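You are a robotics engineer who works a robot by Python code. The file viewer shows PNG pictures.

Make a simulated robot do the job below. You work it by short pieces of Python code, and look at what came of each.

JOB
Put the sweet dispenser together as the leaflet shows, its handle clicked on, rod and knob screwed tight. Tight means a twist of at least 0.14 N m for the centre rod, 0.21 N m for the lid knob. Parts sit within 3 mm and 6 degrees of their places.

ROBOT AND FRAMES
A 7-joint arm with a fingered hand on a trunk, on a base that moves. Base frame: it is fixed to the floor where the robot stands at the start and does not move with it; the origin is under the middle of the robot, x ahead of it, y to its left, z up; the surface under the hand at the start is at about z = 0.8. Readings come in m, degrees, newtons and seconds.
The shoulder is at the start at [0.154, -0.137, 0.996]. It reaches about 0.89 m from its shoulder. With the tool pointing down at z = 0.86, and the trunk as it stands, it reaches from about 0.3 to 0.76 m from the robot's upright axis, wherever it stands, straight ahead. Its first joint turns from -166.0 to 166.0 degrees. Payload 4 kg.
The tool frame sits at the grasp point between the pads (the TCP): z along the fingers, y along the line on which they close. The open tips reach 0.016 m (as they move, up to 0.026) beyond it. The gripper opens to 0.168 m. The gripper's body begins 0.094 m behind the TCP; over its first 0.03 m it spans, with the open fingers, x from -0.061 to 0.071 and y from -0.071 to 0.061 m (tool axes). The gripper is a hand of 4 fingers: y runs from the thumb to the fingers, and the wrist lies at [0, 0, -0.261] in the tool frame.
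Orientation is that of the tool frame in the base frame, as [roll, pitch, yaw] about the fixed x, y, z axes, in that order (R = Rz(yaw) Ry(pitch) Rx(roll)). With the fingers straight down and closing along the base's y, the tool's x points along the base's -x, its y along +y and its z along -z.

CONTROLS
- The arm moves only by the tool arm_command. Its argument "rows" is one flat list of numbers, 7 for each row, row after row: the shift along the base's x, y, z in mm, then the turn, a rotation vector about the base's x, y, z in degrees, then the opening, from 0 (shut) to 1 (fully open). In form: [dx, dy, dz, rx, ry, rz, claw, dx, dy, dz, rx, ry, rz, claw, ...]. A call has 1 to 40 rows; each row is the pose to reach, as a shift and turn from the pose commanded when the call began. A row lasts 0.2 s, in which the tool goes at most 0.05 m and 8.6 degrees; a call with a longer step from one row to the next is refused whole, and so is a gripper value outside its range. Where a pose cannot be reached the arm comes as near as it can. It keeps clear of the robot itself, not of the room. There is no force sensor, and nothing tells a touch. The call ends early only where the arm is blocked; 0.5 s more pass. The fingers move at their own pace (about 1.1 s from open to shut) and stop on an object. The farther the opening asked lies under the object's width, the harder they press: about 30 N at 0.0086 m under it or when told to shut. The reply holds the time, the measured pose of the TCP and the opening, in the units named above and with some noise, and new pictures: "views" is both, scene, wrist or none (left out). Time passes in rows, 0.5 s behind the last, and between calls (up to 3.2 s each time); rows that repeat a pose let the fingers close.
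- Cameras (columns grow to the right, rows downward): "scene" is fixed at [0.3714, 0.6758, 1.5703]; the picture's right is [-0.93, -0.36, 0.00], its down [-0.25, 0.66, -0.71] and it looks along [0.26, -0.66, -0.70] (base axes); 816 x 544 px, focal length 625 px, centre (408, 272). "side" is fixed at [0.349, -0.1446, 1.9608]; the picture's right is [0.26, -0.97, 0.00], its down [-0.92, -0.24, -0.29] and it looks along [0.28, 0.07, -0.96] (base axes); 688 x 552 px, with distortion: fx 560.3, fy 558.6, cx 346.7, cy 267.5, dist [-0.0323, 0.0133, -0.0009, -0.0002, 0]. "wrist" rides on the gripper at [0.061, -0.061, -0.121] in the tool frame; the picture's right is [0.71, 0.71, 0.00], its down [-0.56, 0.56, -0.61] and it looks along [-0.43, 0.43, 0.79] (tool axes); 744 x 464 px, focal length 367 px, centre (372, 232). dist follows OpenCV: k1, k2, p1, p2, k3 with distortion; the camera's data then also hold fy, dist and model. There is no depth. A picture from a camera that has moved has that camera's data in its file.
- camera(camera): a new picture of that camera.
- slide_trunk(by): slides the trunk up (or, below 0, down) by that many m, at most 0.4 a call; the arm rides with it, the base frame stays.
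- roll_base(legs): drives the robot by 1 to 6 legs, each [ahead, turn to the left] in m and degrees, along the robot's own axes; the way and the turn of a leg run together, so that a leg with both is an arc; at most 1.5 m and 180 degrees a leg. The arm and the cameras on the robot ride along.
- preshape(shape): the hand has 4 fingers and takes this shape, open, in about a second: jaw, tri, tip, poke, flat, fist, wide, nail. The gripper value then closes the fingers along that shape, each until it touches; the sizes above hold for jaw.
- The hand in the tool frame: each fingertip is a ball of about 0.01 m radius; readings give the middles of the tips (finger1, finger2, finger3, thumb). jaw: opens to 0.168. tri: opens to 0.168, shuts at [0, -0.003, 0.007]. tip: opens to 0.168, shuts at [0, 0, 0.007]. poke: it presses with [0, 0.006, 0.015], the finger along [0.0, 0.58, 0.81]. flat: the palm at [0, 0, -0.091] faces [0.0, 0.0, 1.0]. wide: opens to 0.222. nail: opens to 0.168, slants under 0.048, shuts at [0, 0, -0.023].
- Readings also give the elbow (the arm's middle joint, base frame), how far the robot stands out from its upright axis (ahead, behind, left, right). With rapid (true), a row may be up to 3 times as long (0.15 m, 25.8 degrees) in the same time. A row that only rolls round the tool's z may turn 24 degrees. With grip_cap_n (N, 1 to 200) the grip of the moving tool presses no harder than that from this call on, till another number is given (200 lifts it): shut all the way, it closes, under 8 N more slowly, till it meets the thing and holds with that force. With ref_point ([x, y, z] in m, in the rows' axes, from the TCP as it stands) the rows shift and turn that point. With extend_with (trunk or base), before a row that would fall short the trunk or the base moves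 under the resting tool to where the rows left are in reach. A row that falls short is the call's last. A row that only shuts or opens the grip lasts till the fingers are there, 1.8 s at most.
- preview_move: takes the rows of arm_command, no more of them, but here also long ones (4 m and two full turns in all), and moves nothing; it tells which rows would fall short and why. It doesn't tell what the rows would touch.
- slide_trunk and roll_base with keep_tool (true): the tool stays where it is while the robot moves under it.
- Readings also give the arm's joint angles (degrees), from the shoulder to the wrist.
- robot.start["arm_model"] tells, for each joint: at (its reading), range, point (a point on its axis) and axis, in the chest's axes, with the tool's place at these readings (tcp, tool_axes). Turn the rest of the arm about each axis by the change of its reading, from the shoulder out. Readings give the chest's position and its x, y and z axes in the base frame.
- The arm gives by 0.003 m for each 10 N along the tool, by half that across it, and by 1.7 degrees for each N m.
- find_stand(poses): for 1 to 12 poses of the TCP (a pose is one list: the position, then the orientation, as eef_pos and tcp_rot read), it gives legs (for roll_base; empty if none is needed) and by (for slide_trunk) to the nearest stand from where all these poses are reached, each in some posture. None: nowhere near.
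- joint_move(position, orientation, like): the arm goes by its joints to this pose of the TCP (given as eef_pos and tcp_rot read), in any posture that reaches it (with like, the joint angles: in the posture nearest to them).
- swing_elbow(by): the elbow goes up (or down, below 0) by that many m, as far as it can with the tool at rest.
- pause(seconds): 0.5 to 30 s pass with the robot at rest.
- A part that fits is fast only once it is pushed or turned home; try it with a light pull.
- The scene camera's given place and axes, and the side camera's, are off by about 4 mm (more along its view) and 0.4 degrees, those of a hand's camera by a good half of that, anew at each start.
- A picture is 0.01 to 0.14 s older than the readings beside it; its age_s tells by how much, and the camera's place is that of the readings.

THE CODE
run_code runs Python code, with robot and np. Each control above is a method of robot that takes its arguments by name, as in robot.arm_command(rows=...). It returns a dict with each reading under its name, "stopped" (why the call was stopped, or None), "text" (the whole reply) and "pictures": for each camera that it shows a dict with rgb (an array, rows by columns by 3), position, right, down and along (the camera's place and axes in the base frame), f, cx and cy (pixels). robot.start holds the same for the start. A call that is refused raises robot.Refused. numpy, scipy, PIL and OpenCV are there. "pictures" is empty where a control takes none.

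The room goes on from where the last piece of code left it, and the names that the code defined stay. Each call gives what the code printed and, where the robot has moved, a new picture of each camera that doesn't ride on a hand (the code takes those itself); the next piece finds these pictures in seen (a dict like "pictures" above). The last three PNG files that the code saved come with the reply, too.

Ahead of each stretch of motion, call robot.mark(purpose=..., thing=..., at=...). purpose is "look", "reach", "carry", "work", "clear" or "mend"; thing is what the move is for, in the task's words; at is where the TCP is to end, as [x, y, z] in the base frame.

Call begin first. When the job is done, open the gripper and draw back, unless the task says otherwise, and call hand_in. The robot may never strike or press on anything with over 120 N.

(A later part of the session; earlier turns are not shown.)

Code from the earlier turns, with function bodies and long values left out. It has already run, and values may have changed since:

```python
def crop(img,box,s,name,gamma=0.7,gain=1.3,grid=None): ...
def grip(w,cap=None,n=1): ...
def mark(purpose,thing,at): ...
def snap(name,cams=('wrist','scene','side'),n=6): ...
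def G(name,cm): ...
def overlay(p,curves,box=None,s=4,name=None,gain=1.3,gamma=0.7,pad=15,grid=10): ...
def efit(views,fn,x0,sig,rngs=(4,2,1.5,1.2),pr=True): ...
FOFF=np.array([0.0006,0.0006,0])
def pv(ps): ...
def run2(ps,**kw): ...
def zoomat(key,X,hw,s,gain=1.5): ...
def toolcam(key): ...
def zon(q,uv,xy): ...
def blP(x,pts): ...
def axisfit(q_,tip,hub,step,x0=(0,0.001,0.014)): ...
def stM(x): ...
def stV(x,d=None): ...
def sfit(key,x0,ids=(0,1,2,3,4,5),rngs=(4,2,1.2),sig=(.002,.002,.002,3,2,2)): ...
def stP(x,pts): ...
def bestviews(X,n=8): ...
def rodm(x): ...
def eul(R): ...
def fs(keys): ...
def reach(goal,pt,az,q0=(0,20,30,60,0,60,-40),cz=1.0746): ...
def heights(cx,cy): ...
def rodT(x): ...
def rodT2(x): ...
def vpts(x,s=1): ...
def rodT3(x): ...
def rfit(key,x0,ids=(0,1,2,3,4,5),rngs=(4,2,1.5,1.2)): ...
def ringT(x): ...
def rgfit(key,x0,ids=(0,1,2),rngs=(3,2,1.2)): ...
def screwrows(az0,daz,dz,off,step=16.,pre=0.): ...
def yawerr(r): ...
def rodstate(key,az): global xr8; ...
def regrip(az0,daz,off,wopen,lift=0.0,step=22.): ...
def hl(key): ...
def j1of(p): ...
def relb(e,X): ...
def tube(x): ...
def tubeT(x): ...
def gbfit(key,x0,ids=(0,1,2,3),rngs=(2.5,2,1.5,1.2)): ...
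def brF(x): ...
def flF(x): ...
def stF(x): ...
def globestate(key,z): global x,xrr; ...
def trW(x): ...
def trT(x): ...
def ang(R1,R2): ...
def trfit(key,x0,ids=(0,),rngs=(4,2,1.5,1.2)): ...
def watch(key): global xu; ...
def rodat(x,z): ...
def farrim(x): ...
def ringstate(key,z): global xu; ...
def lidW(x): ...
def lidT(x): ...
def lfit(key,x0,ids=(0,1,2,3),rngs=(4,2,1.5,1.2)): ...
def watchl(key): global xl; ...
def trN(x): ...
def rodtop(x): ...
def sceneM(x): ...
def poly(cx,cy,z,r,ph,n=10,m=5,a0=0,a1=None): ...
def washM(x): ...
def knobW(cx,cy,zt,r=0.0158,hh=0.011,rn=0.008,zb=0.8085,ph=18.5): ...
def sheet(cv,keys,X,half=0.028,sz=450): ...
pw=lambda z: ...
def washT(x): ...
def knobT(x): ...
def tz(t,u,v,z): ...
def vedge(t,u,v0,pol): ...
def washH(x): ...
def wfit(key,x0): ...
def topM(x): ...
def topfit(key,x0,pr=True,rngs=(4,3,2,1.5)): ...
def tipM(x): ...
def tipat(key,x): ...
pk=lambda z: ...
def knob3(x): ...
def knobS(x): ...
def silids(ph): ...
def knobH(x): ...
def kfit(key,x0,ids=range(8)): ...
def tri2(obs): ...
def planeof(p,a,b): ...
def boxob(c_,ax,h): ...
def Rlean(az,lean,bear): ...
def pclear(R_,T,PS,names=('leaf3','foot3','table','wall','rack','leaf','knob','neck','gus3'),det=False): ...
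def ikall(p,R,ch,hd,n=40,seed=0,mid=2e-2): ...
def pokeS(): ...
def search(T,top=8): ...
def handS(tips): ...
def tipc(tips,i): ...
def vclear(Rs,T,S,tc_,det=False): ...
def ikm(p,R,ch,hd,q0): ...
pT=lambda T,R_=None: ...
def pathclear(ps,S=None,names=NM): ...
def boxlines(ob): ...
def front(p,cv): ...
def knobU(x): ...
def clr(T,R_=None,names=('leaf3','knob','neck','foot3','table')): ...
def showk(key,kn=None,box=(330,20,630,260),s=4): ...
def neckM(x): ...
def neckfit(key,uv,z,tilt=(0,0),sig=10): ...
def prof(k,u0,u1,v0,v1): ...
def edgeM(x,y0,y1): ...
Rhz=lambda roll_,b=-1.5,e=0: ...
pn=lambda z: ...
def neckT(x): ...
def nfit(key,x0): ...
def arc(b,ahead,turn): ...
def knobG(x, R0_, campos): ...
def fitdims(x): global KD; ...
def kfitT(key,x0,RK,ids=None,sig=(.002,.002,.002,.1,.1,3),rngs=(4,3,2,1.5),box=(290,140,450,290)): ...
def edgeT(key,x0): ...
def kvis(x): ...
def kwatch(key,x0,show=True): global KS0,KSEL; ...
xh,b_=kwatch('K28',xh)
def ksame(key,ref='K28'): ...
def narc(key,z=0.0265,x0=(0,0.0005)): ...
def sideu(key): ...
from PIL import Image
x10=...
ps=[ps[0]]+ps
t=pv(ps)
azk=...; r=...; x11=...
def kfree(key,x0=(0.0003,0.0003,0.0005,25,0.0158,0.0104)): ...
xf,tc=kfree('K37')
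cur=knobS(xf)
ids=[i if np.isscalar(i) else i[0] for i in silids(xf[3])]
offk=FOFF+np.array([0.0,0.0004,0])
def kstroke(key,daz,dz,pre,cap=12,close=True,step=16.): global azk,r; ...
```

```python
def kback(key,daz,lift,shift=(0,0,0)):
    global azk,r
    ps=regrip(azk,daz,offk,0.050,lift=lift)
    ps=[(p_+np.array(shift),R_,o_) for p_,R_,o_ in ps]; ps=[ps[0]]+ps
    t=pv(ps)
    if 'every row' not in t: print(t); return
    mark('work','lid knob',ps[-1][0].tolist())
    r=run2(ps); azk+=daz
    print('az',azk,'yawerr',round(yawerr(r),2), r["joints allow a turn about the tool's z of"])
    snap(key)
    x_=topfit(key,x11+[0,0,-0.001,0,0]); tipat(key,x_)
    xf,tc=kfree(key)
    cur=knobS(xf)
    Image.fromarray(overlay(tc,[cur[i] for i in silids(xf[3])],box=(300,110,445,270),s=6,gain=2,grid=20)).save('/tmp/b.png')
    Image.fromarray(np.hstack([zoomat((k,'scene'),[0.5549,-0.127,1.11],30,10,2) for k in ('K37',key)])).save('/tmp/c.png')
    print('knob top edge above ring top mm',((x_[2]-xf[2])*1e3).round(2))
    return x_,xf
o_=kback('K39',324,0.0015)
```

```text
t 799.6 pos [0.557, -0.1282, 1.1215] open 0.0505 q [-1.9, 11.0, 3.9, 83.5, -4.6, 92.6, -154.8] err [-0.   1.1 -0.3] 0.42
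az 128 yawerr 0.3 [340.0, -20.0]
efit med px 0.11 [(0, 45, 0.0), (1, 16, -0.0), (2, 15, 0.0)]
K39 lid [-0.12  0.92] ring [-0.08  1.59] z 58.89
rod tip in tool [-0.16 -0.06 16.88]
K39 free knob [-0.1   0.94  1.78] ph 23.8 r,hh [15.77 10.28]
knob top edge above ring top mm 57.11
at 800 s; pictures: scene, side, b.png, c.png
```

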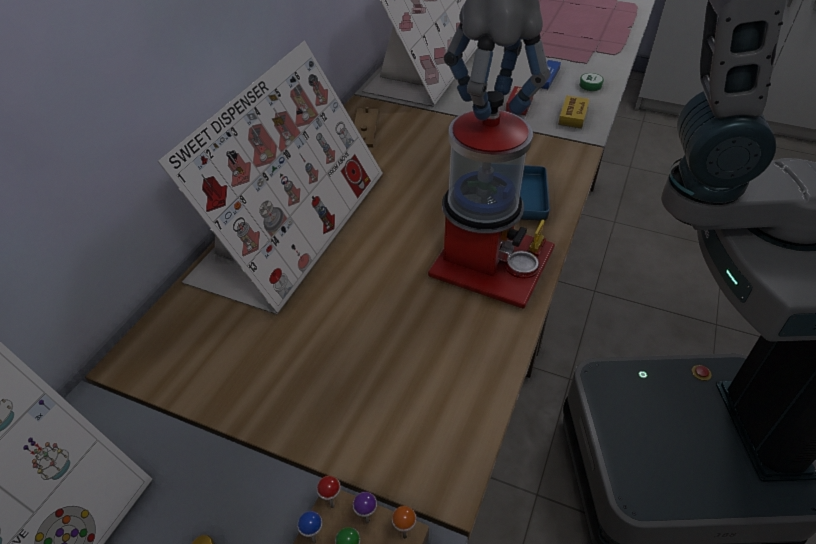

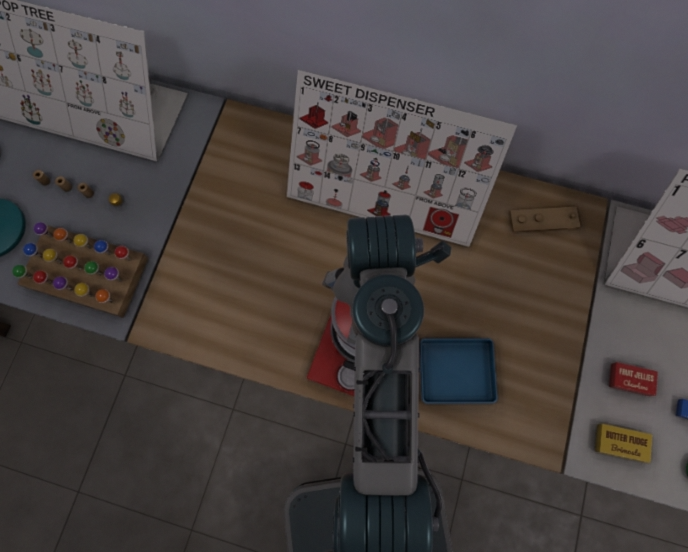

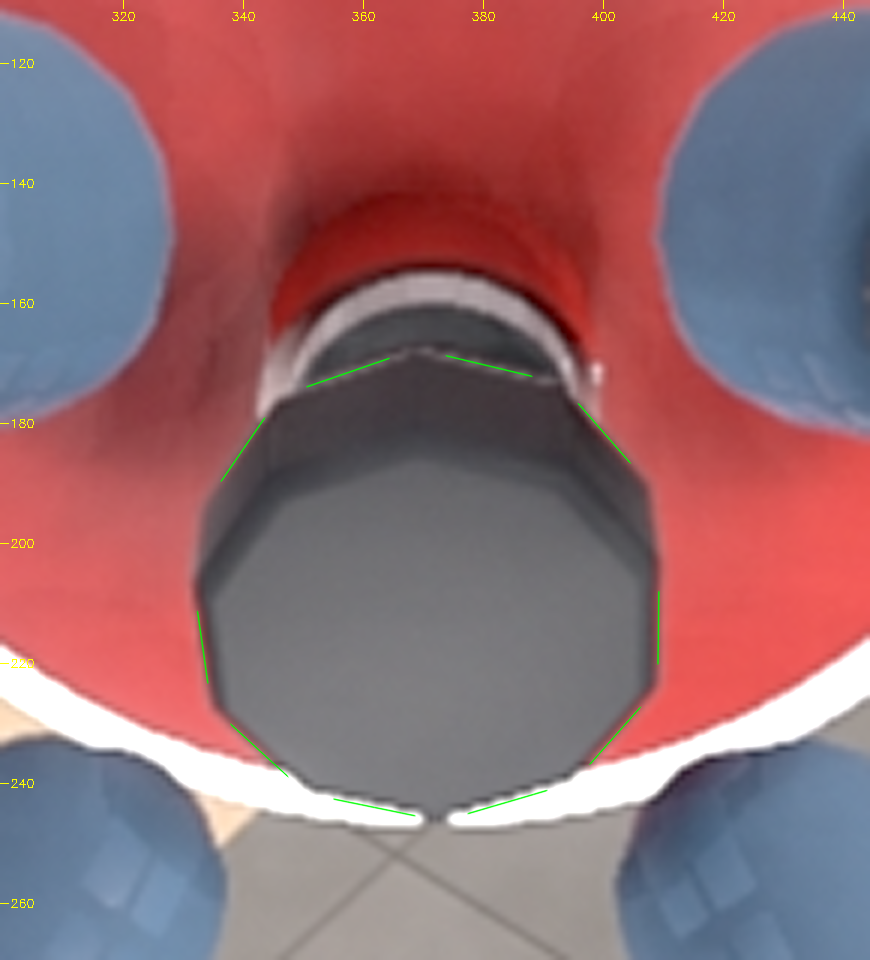

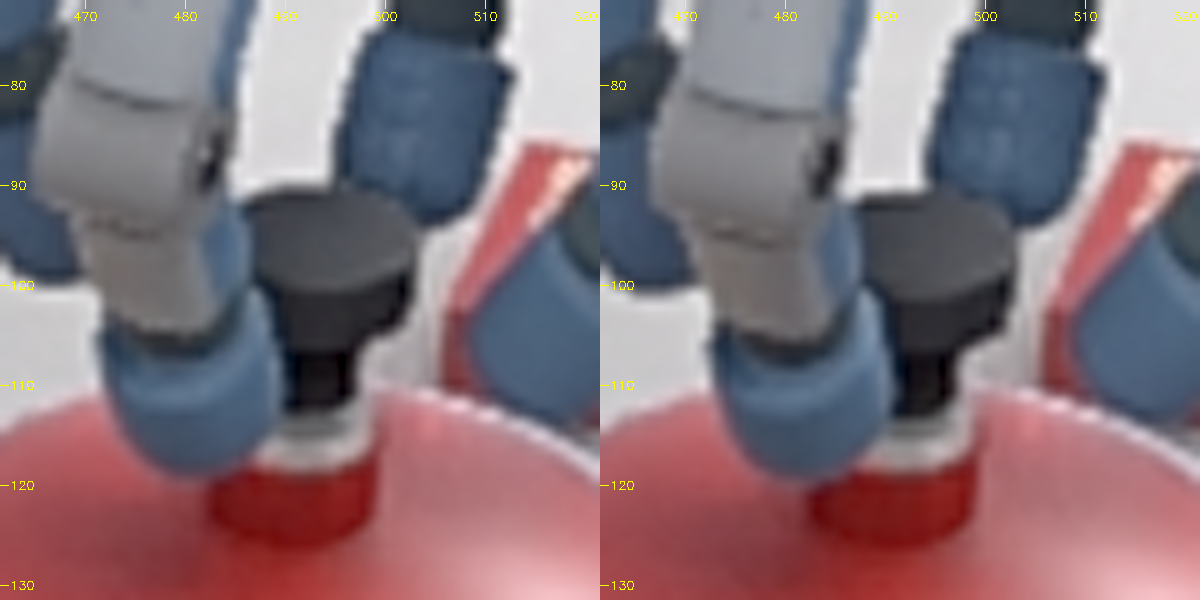

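```python
x13=kstroke('K40',-324,-0.0009,-0.001)
```

```text
t 801.4 pos [0.557, -0.1285, 1.1214] rot [-179.9, -0.2, -97.2] open 0.0248 q [-1.9, 11.0, 3.9, 83.6, -4.0, 92.6, -154.9] stopped None err mm [-0.   0.8 -0.4] deg 0.3
tips [[0.0234, 0.0001, 0.0063], [0.0002, 0.0229, 0.0067], [-0.022, -0.0001, 0.0057], [0.0001, -0.0225, 0.0072]]
t 806.1 pos [0.5555, -0.1299, 1.1201] open 0.0253 q [-33.0, 53.6, 14.9, 69.6, -2.4, 95.3, 155.9] err [-1.  -1.2  0.2] 0.3
az -196 yawerr 0.0 [[0.0234, 0.0001, 0.0063], [0.0002, 0.0229, 0.0067], [-0.022, -0.0001, 0.0057], [-0.0003, -0.0213, 0.0072]] [20.0, -340.0]
efit med px 0.11 [(0, 55, 0.0), (1, 20, -0.0), (2, 21, -0.0)]
K40 lid [-0.5  0.8] ring [-0.91  1.35] z 57.45
rod tip in tool [ 0.02 -0.03 15.45]
K40 knob [ 0.64  0.22 -0.1 ] ph 24.7 px [371.2 216.5]
at 806 s; pictures: scene, side, b.png
```

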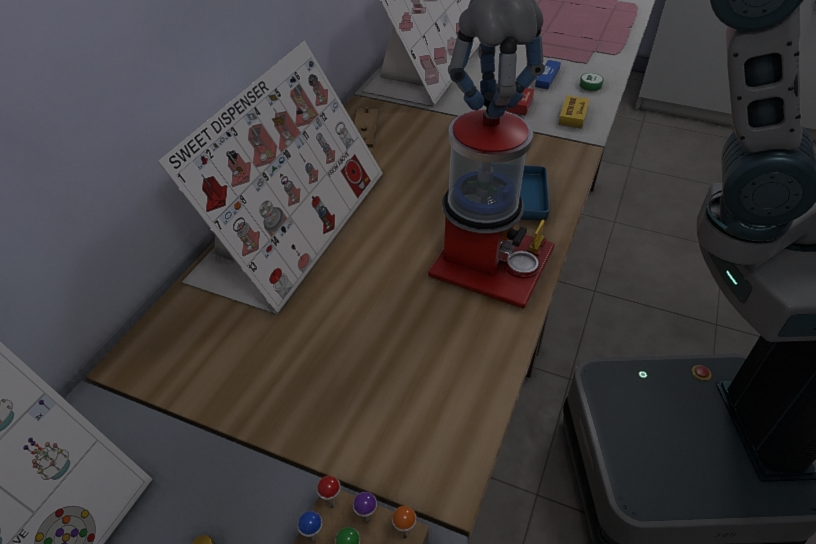

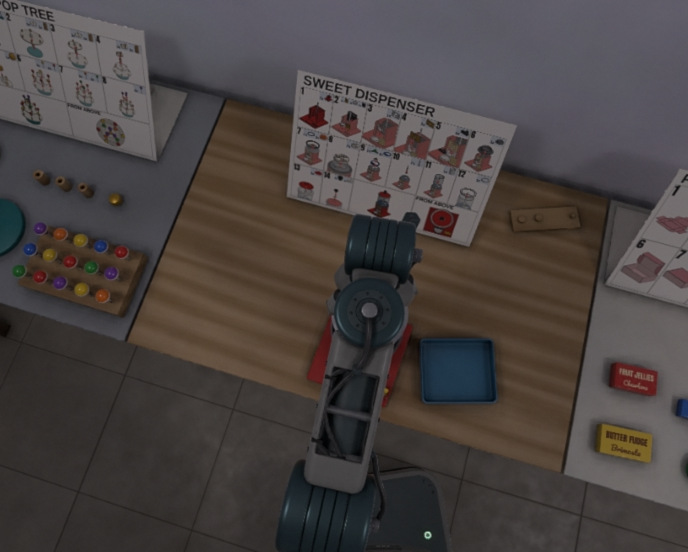

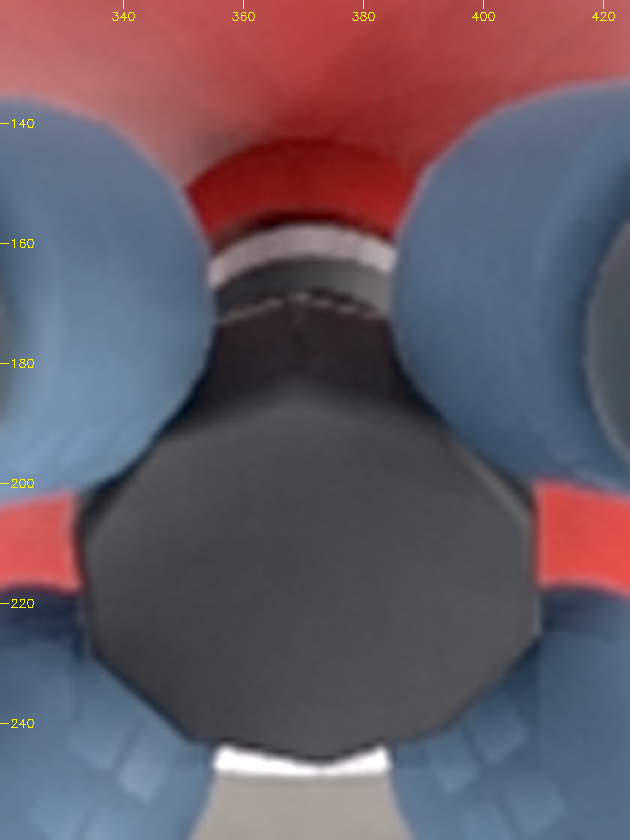

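```python
o_=kback('K41',324,0.0010)
```

```text
t 811.2 pos [0.5552, -0.1295, 1.1199] open 0.0507 q [-1.2, 9.1, 3.7, 84.0, 0.3, 92.5, -158.3] err [-1.8 -0.2 -1. ] 0.24
az 128 yawerr 0.2 [340.0, -20.0]
efit med px 0.09 [(0, 46, 0.0), (1, 16, -0.0), (2, 14, 0.0)]
K41 lid [0.41 0.05] ring [0.46 0.7 ] z 57.15
rod tip in tool [ 0.38 -0.94 15.14]
K41 free knob [0.16 0.23 1.2 ] ph 23.8 r,hh [15.8  10.27]
knob top edge above ring top mm 55.95
at 811 s; pictures: scene, side, b.png, c.png
```

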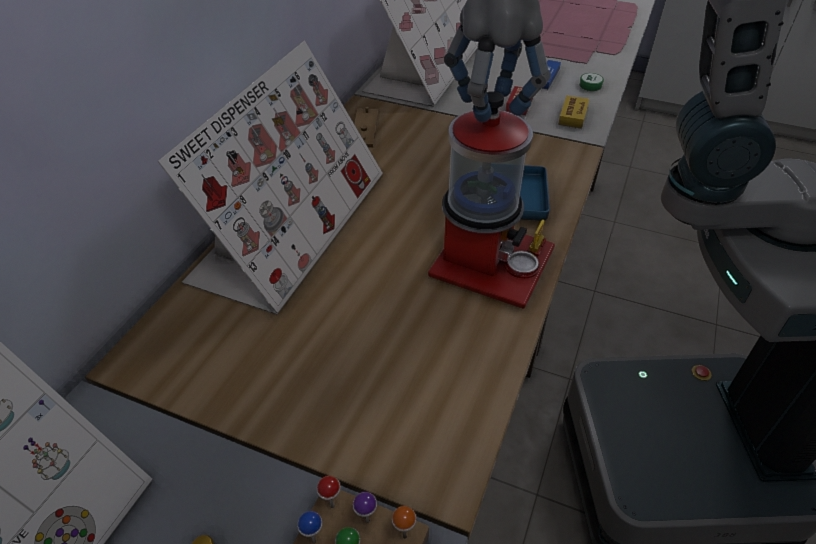

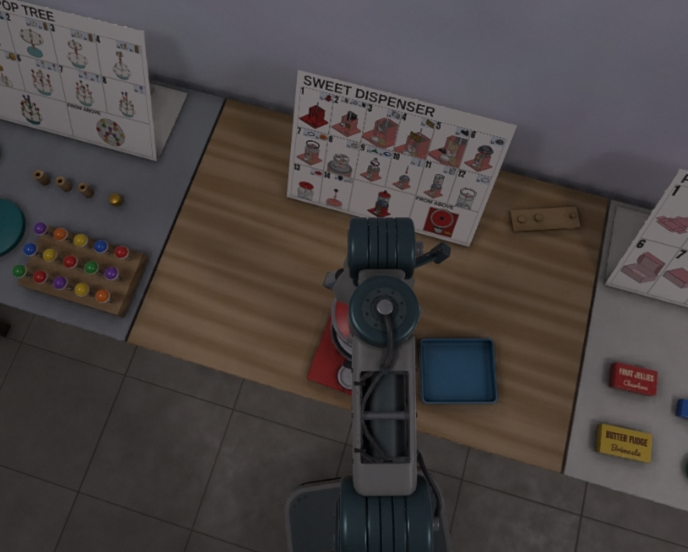

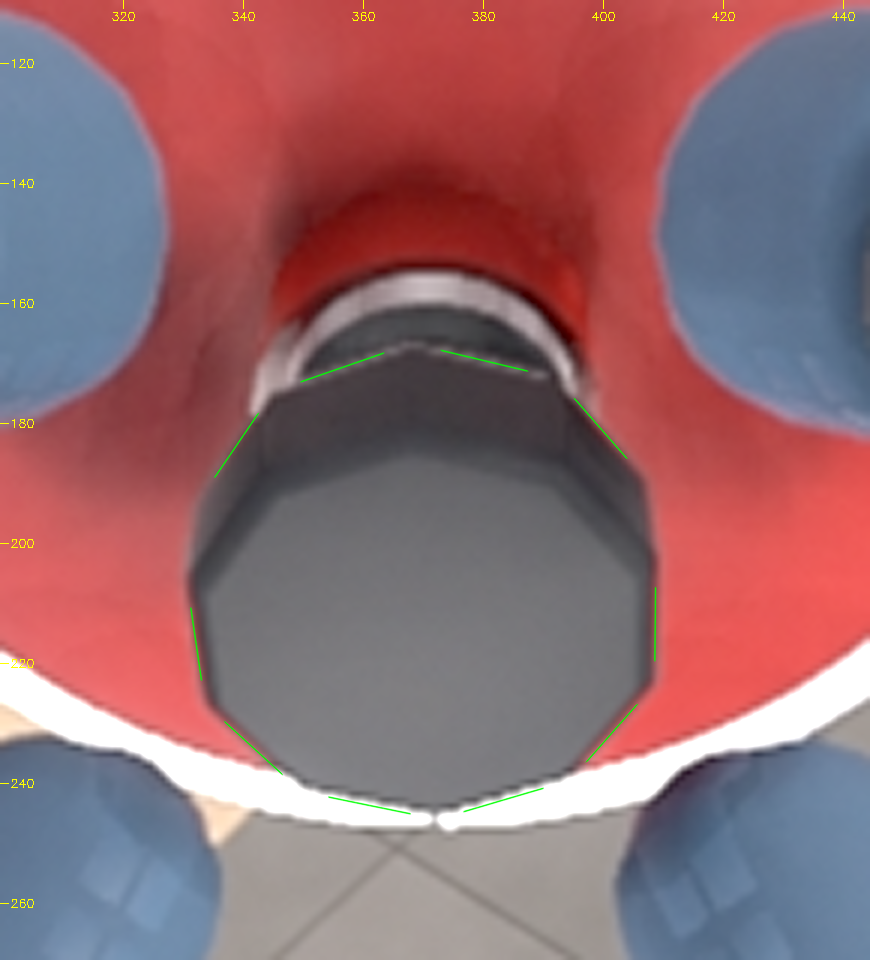

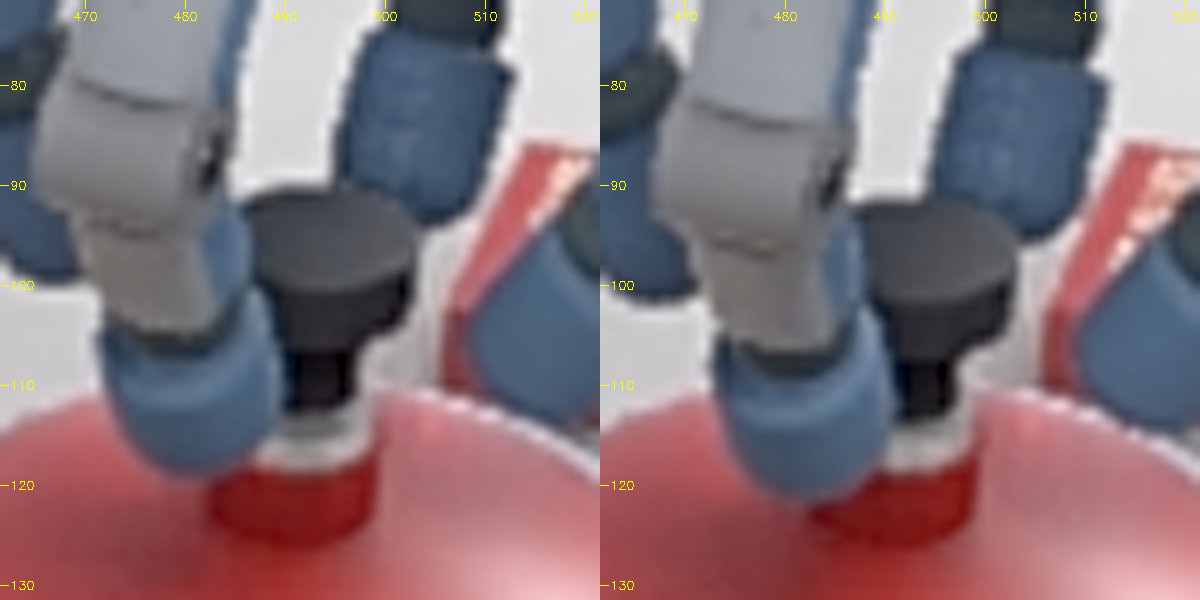

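```python
x14=kstroke('K42',-165,-0.0005,-0.0005)
```

```text
t 813.1 pos [0.5545, -0.1295, 1.1206] rot [179.9, -0.2, -96.8] open 0.0275 q [-1.2, 9.2, 3.7, 84.0, -0.3, 92.4, -157.8] stopped None err mm [-2.5 -0.2 -0.3] deg 0.3
tips [[0.0221, -0.0002, 0.006], [0.0009, 0.0221, 0.0057], [-0.0211, 0.0005, 0.0076], [-0.0001, -0.0223, 0.0062]]
t 815.8 pos [0.5544, -0.1308, 1.1198] open 0.0275 q [-21.2, 37.8, 8.3, 78.6, 1.7, 92.8, -3.0] err [-0.7 -0.3 -0.1] 0.44
az -37 yawerr -0.3 [[0.0221, -0.0002, 0.006], [-0.0007, 0.023, 0.0061], [-0.0211, 0.0005, 0.0076], [-0.0001, -0.0223, 0.0062]] [180.0, -190.0]
efit med px 0.09 [(0, 55, -0.0), (1, 21, -0.0), (2, 21, -0.0)]
K42 lid [ 0.71 -0.22] ring [ 0.66 -0.89] z 55.99
rod tip in tool [ 0.41  0.73 13.99]
K42 knob [ 0.9  -0.16 -0.52] ph 24.2 px [370.9 216.1]
at 816 s; pictures: scene, side, b.png
```

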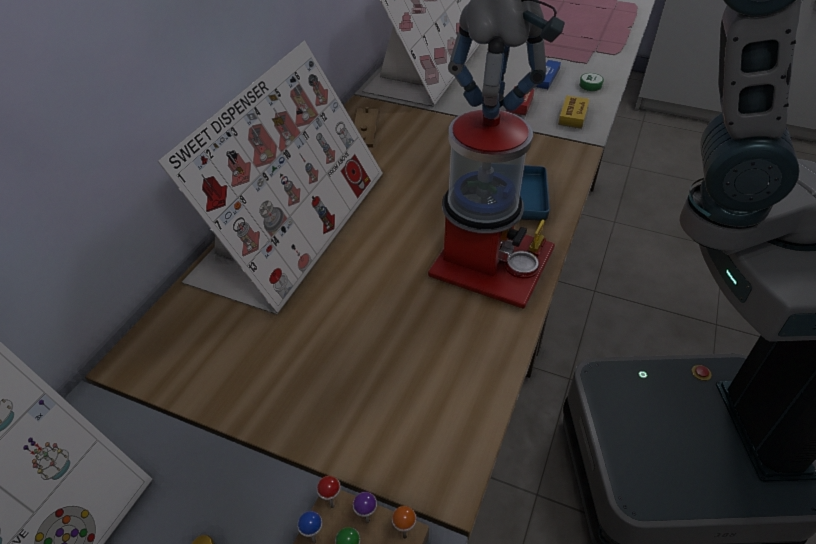

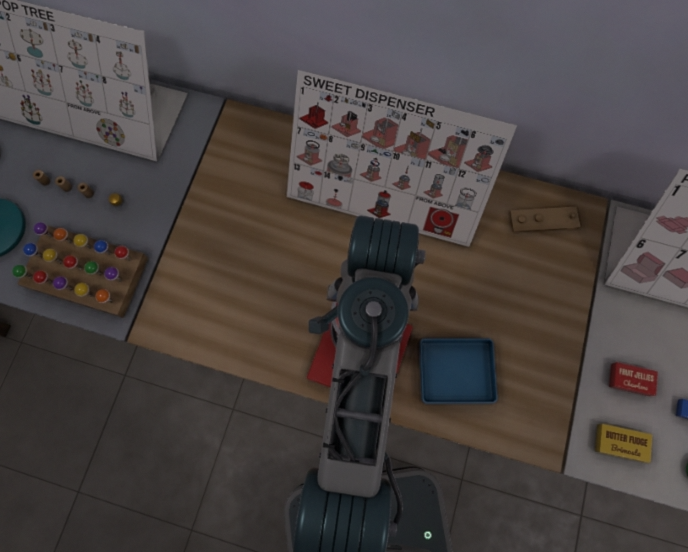

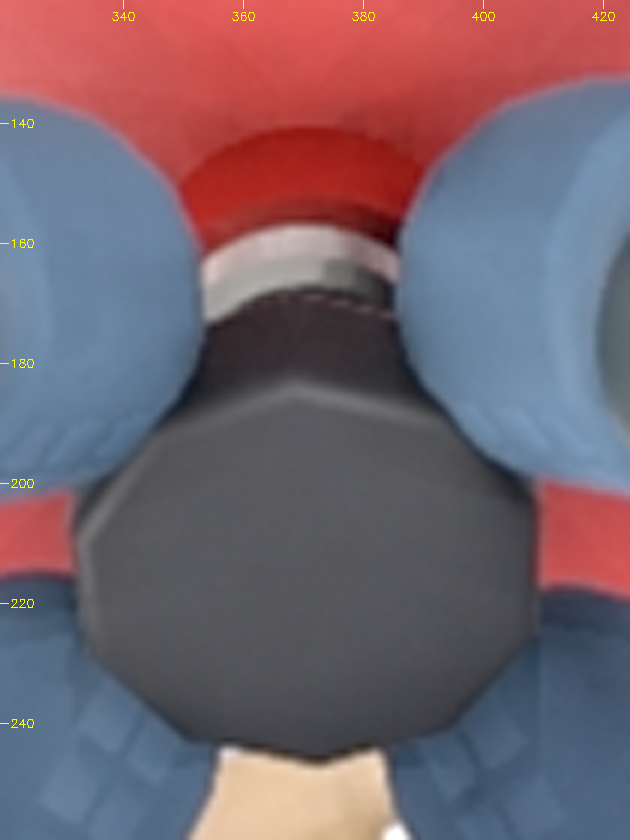

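```python
x15=kstroke('K43',-160,-0.0005,0.0,close=False)
```

```text
t 818.1 pos [0.5549, -0.1292, 1.1194] open 0.0276 q [-32.4, 52.4, 14.8, 70.0, 1.8, 95.4, 153.3] err [-1.7 -0.5  0. ] 0.28
az -197 yawerr 0.0 [[0.0221, -0.0002, 0.006], [0.0006, 0.0224, 0.0068], [-0.0211, 0.0005, 0.0076], [-0.0001, -0.0223, 0.0062]] [20.0, -340.0]
efit med px 0.12 [(0, 55, 0.0), (1, 20, -0.0), (2, 20, 0.0)]
K43 lid [0.44 0.1 ] ring [0.11 0.63] z 55.73
rod tip in tool [ 0.98 -0.75 13.72]
K43 knob [ 0.63 -0.05 -0.03] ph 23.4 px [370.7 216. ]
at 818 s; pictures: scene, side, b.png
```

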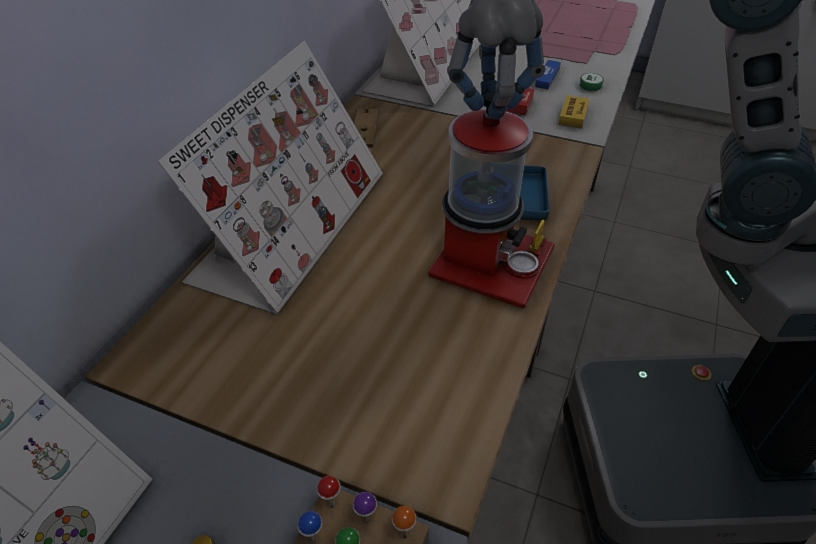

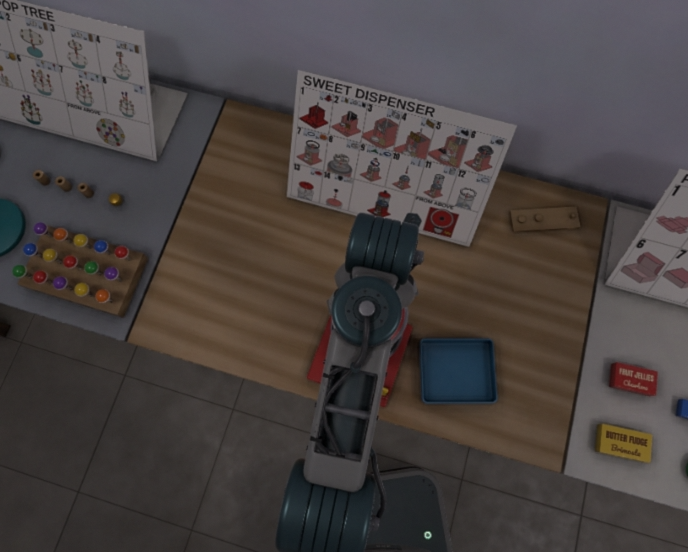

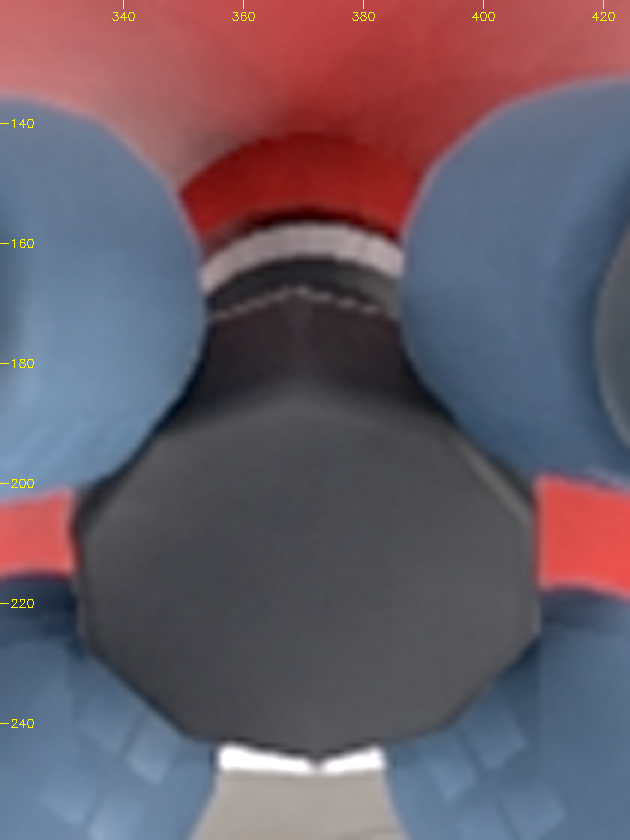

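```python
o_=kback('K44',324,0.0008,shift=(0.0005,0.0003,0))
```

```text
t 822.8 pos [0.5564, -0.1285, 1.1196] open 0.0513 q [-0.3, 7.8, 3.9, 83.7, -0.2, 92.4, -156.8] err [-1.1  0.5 -0.6] 0.51
az 127 yawerr 0.5 [340.0, -20.0]
efit med px 0.14 [(0, 45, 0.0), (1, 16, -0.0), (2, 16, 0.0)]
K44 lid [0.68 1.82] ring [0.8  2.47] z 56.83
rod tip in tool [ 0.67  0.83 14.82]
K44 free knob [0.79 1.65 1.25] ph 24.3 r,hh [15.77 10.44]
knob top edge above ring top mm 55.58
at 823 s; pictures: scene, side, b.png, c.png
```

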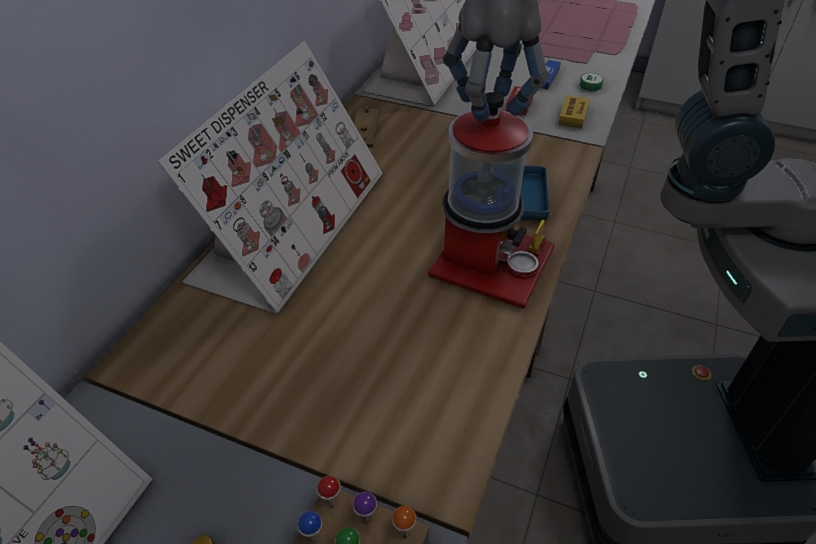

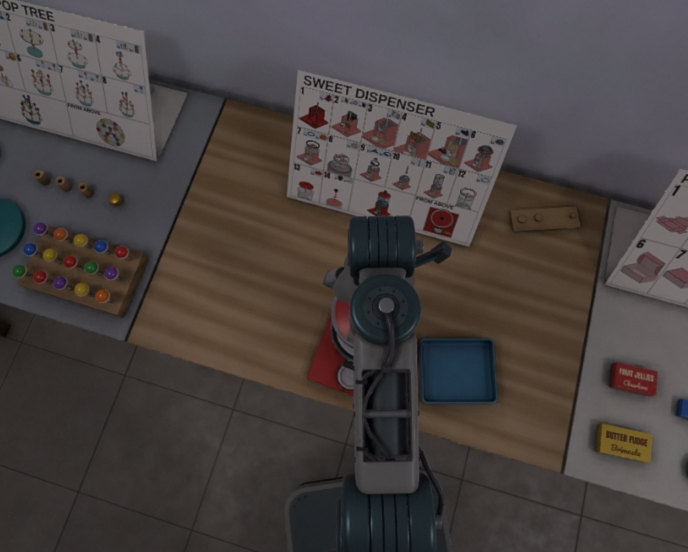

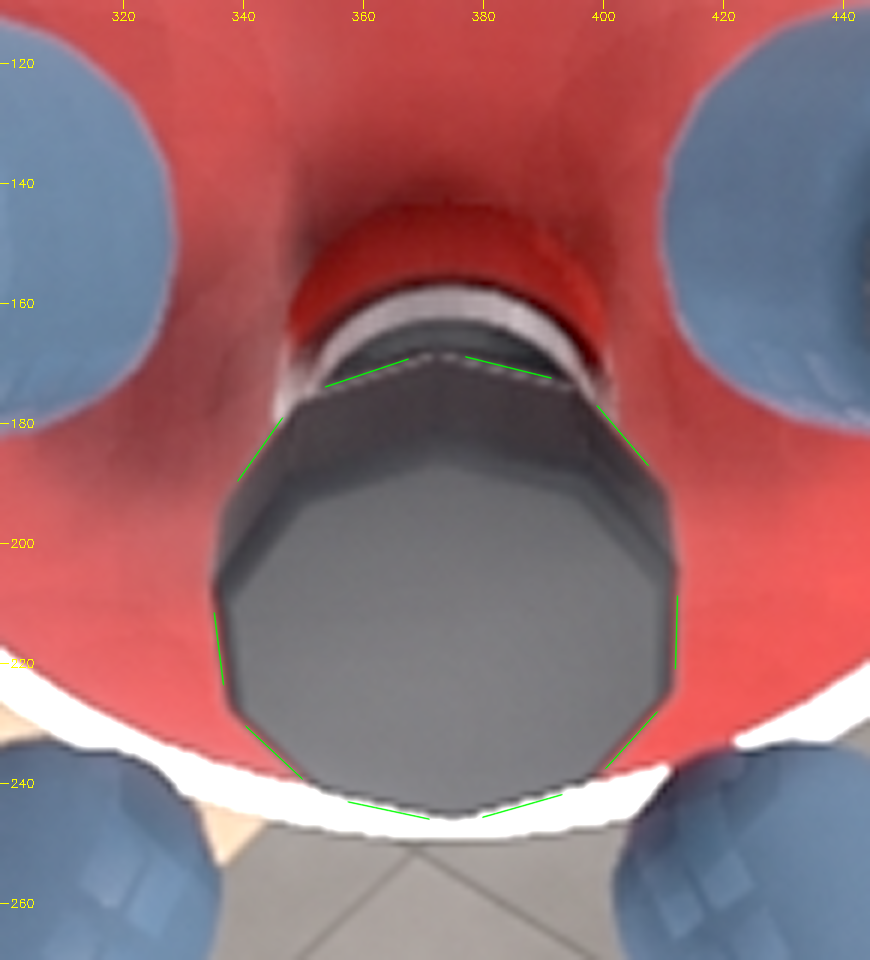

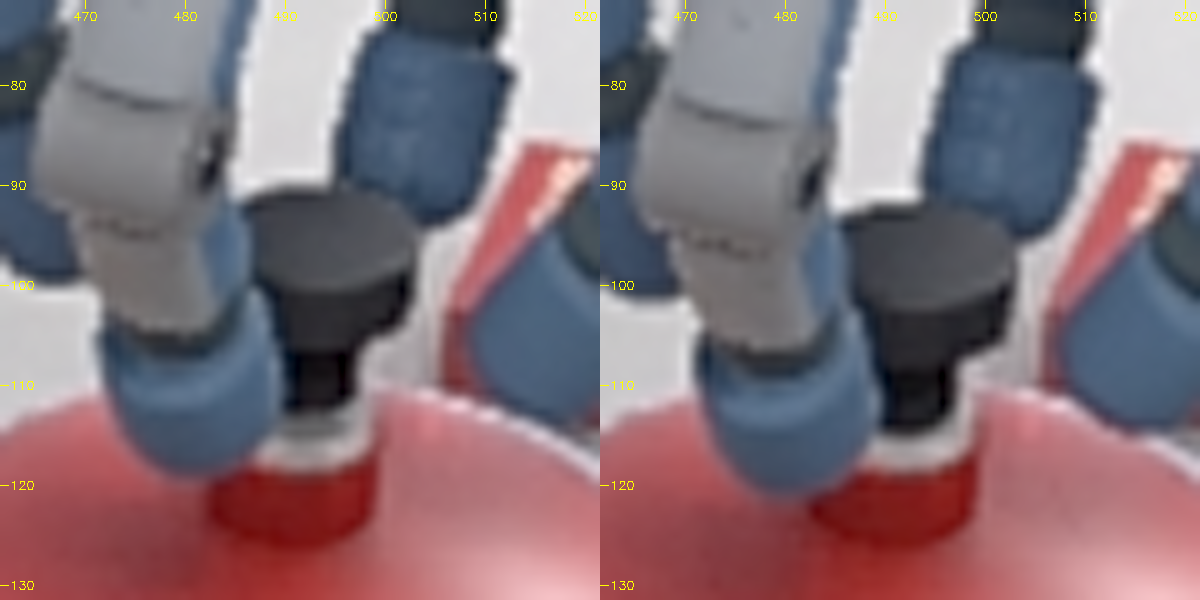

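```python
offk=FOFF+np.array([0.0003,0.0006,0])
x16=kstroke('K45',-160,-0.0004,-0.0005,step=14.)
```

```text
t 825.2 pos [0.5563, -0.1284, 1.1195] rot [179.9, 0.0, -97.7] open 0.0266 q [-0.3, 7.8, 3.9, 83.8, 0.3, 92.4, -156.9] stopped None err mm [-1.2  0.6 -0.7] deg 0.32
tips [[0.0244, 0.0004, 0.0071], [0.0001, 0.024, 0.0078], [-0.0207, -0.0007, 0.0067], [-0.0008, -0.0209, 0.0059]]
t 828.1 pos [0.5538, -0.1309, 1.1185] open 0.026 q [-20.6, 37.5, 8.0, 78.9, -1.5, 92.8, -4.3] err [-1.4 -0.1 -0.8] 0.37
az -33 yawerr -0.1 [[0.0231, -0.0001, 0.0073], [-0.0001, 0.0244, 0.0064], [-0.0207, -0.0007, 0.0067], [-0.0008, -0.0209, 0.0059]] [180.0, -180.0]
efit med px 0.08 [(0, 55, -0.0), (1, 20, -0.0), (2, 21, 0.0)]
K45 lid [1.08 0.85] ring [1.11 0.18] z 55.82
rod tip in tool [ 0.72  1.78 13.82]
K45 knob [ 1.46  0.69 -0.17] ph 24.5 px [373.5 216.1]
at 828 s; pictures: scene, side, b.png
```

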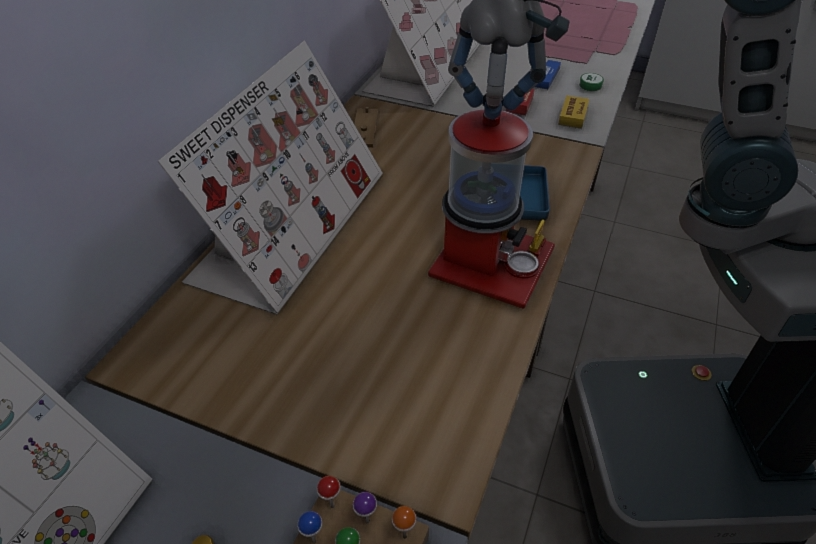

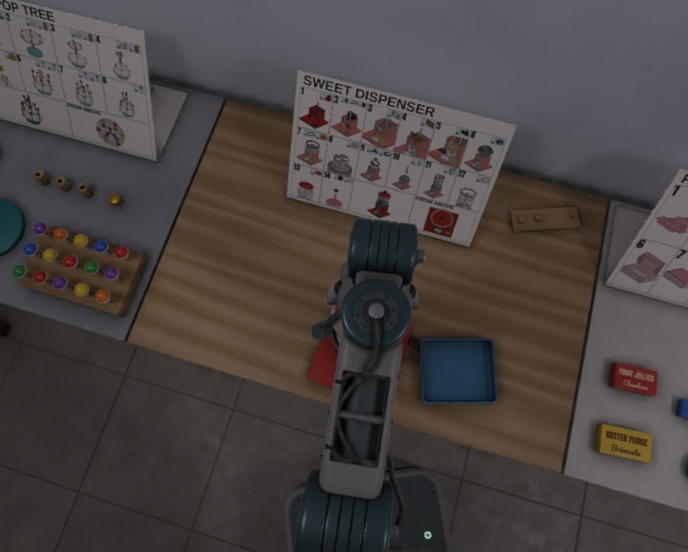

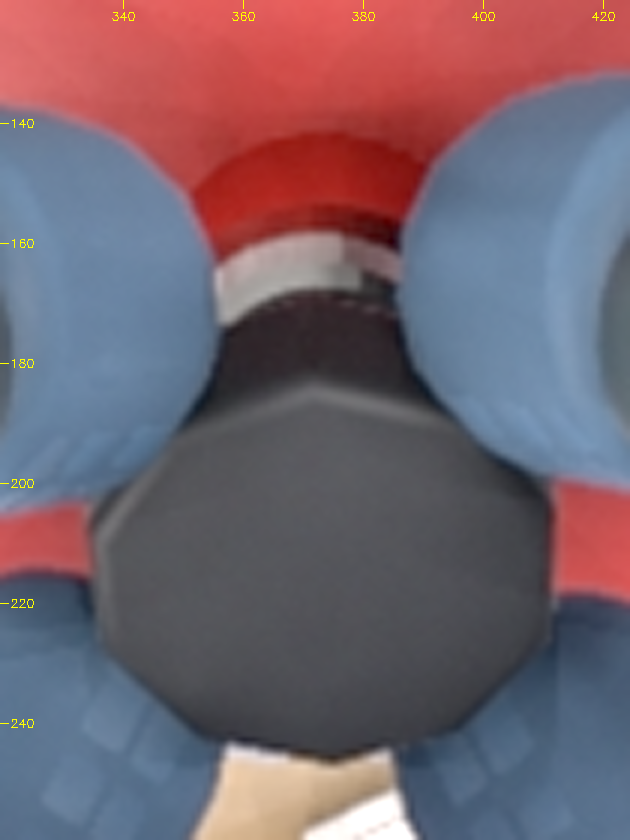

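```python
offk=FOFF+np.array([0.0006,0.0009,0])
x17=kstroke('K46',-160,-0.0004,0.0,close=False,step=12.)
```

```text
t 831.5 pos [0.5556, -0.1277, 1.1183] open 0.0262 q [-33.7, 53.8, 15.5, 69.2, 1.1, 95.4, 149.5] err [-1.5 -0.2 -0.6] 0.24
az -193 yawerr 0.2 [[0.0242, 0.0003, 0.0067], [-0.0002, 0.0241, 0.007], [-0.0207, -0.0007, 0.0067], [-0.0008, -0.0209, 0.0059]] [20.0, -340.0]
efit med px 0.12 [(0, 54, 0.0), (1, 19, -0.1), (2, 21, 0.0)]
K46 lid [0.83 1.5 ] ring [0.45 2.01] z 55.97
rod tip in tool [ 1.42  0.7  13.96]
K46 knob [ 1.96  0.51 -0.45] ph 23.1 px [374.1 215.5]
at 831 s; pictures: scene, side, b.png
```

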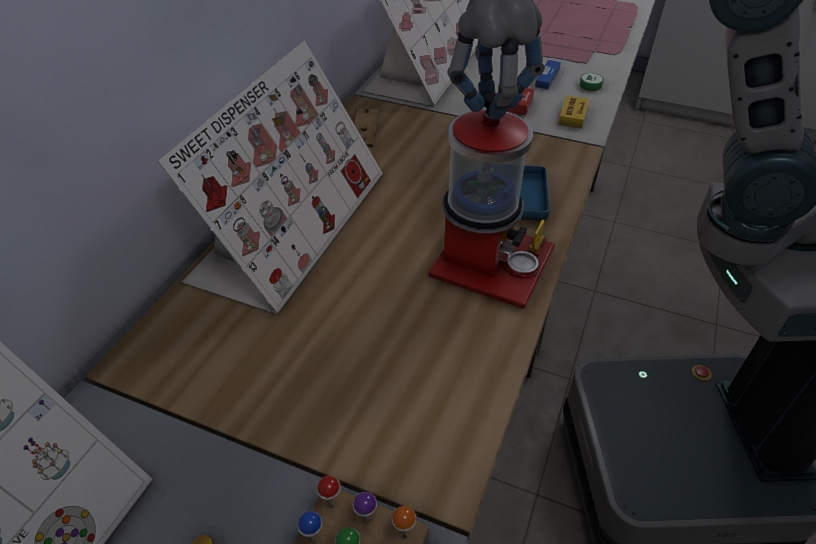

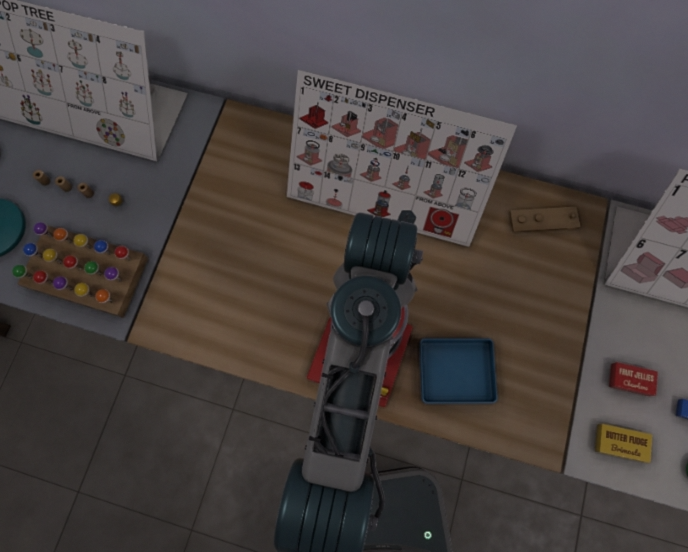

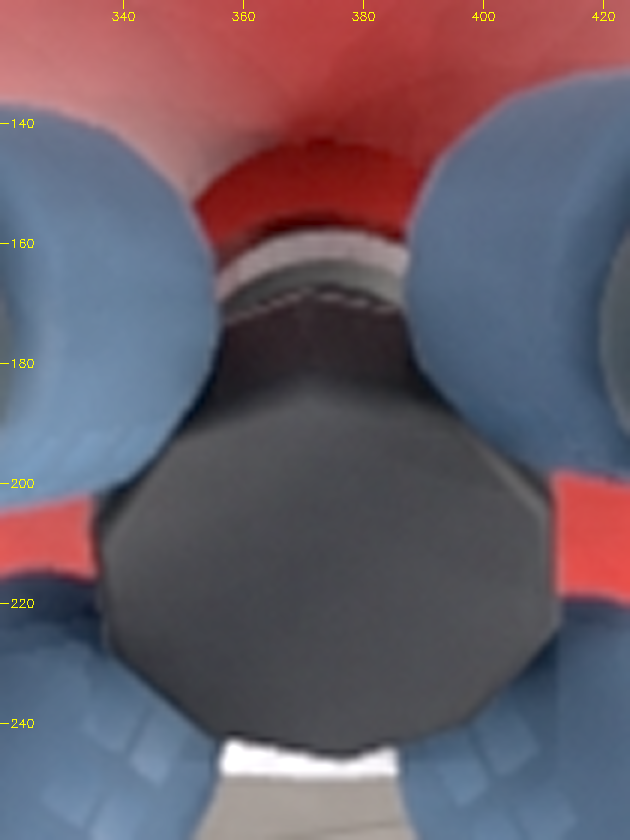

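```python
o_=kback('K47',320,0.0003,shift=(-0.0003,-0.0003,0))
```

```text
t 836.4 pos [0.5569, -0.1267, 1.1178] open 0.05 q [-0.2, 8.7, 3.8, 84.2, -5.5, 91.9, -152.0] err [-0.9  2.  -1.4] 0.22
az 127 yawerr 0.0 [340.0, -20.0]
efit med px 0.14 [(0, 47, 0.0), (1, 15, 0.0), (2, 14, 0.0)]
K47 lid [1.18 2.14] ring [1.32 2.84] z 55.93
rod tip in tool [ 1.17  1.18 13.92]
K47 free knob [1.25 1.97 0.67] ph 18.4 r,hh [15.79 10.38]
knob top edge above ring top mm 55.26
at 836 s; pictures: scene, side, b.png, c.png
```

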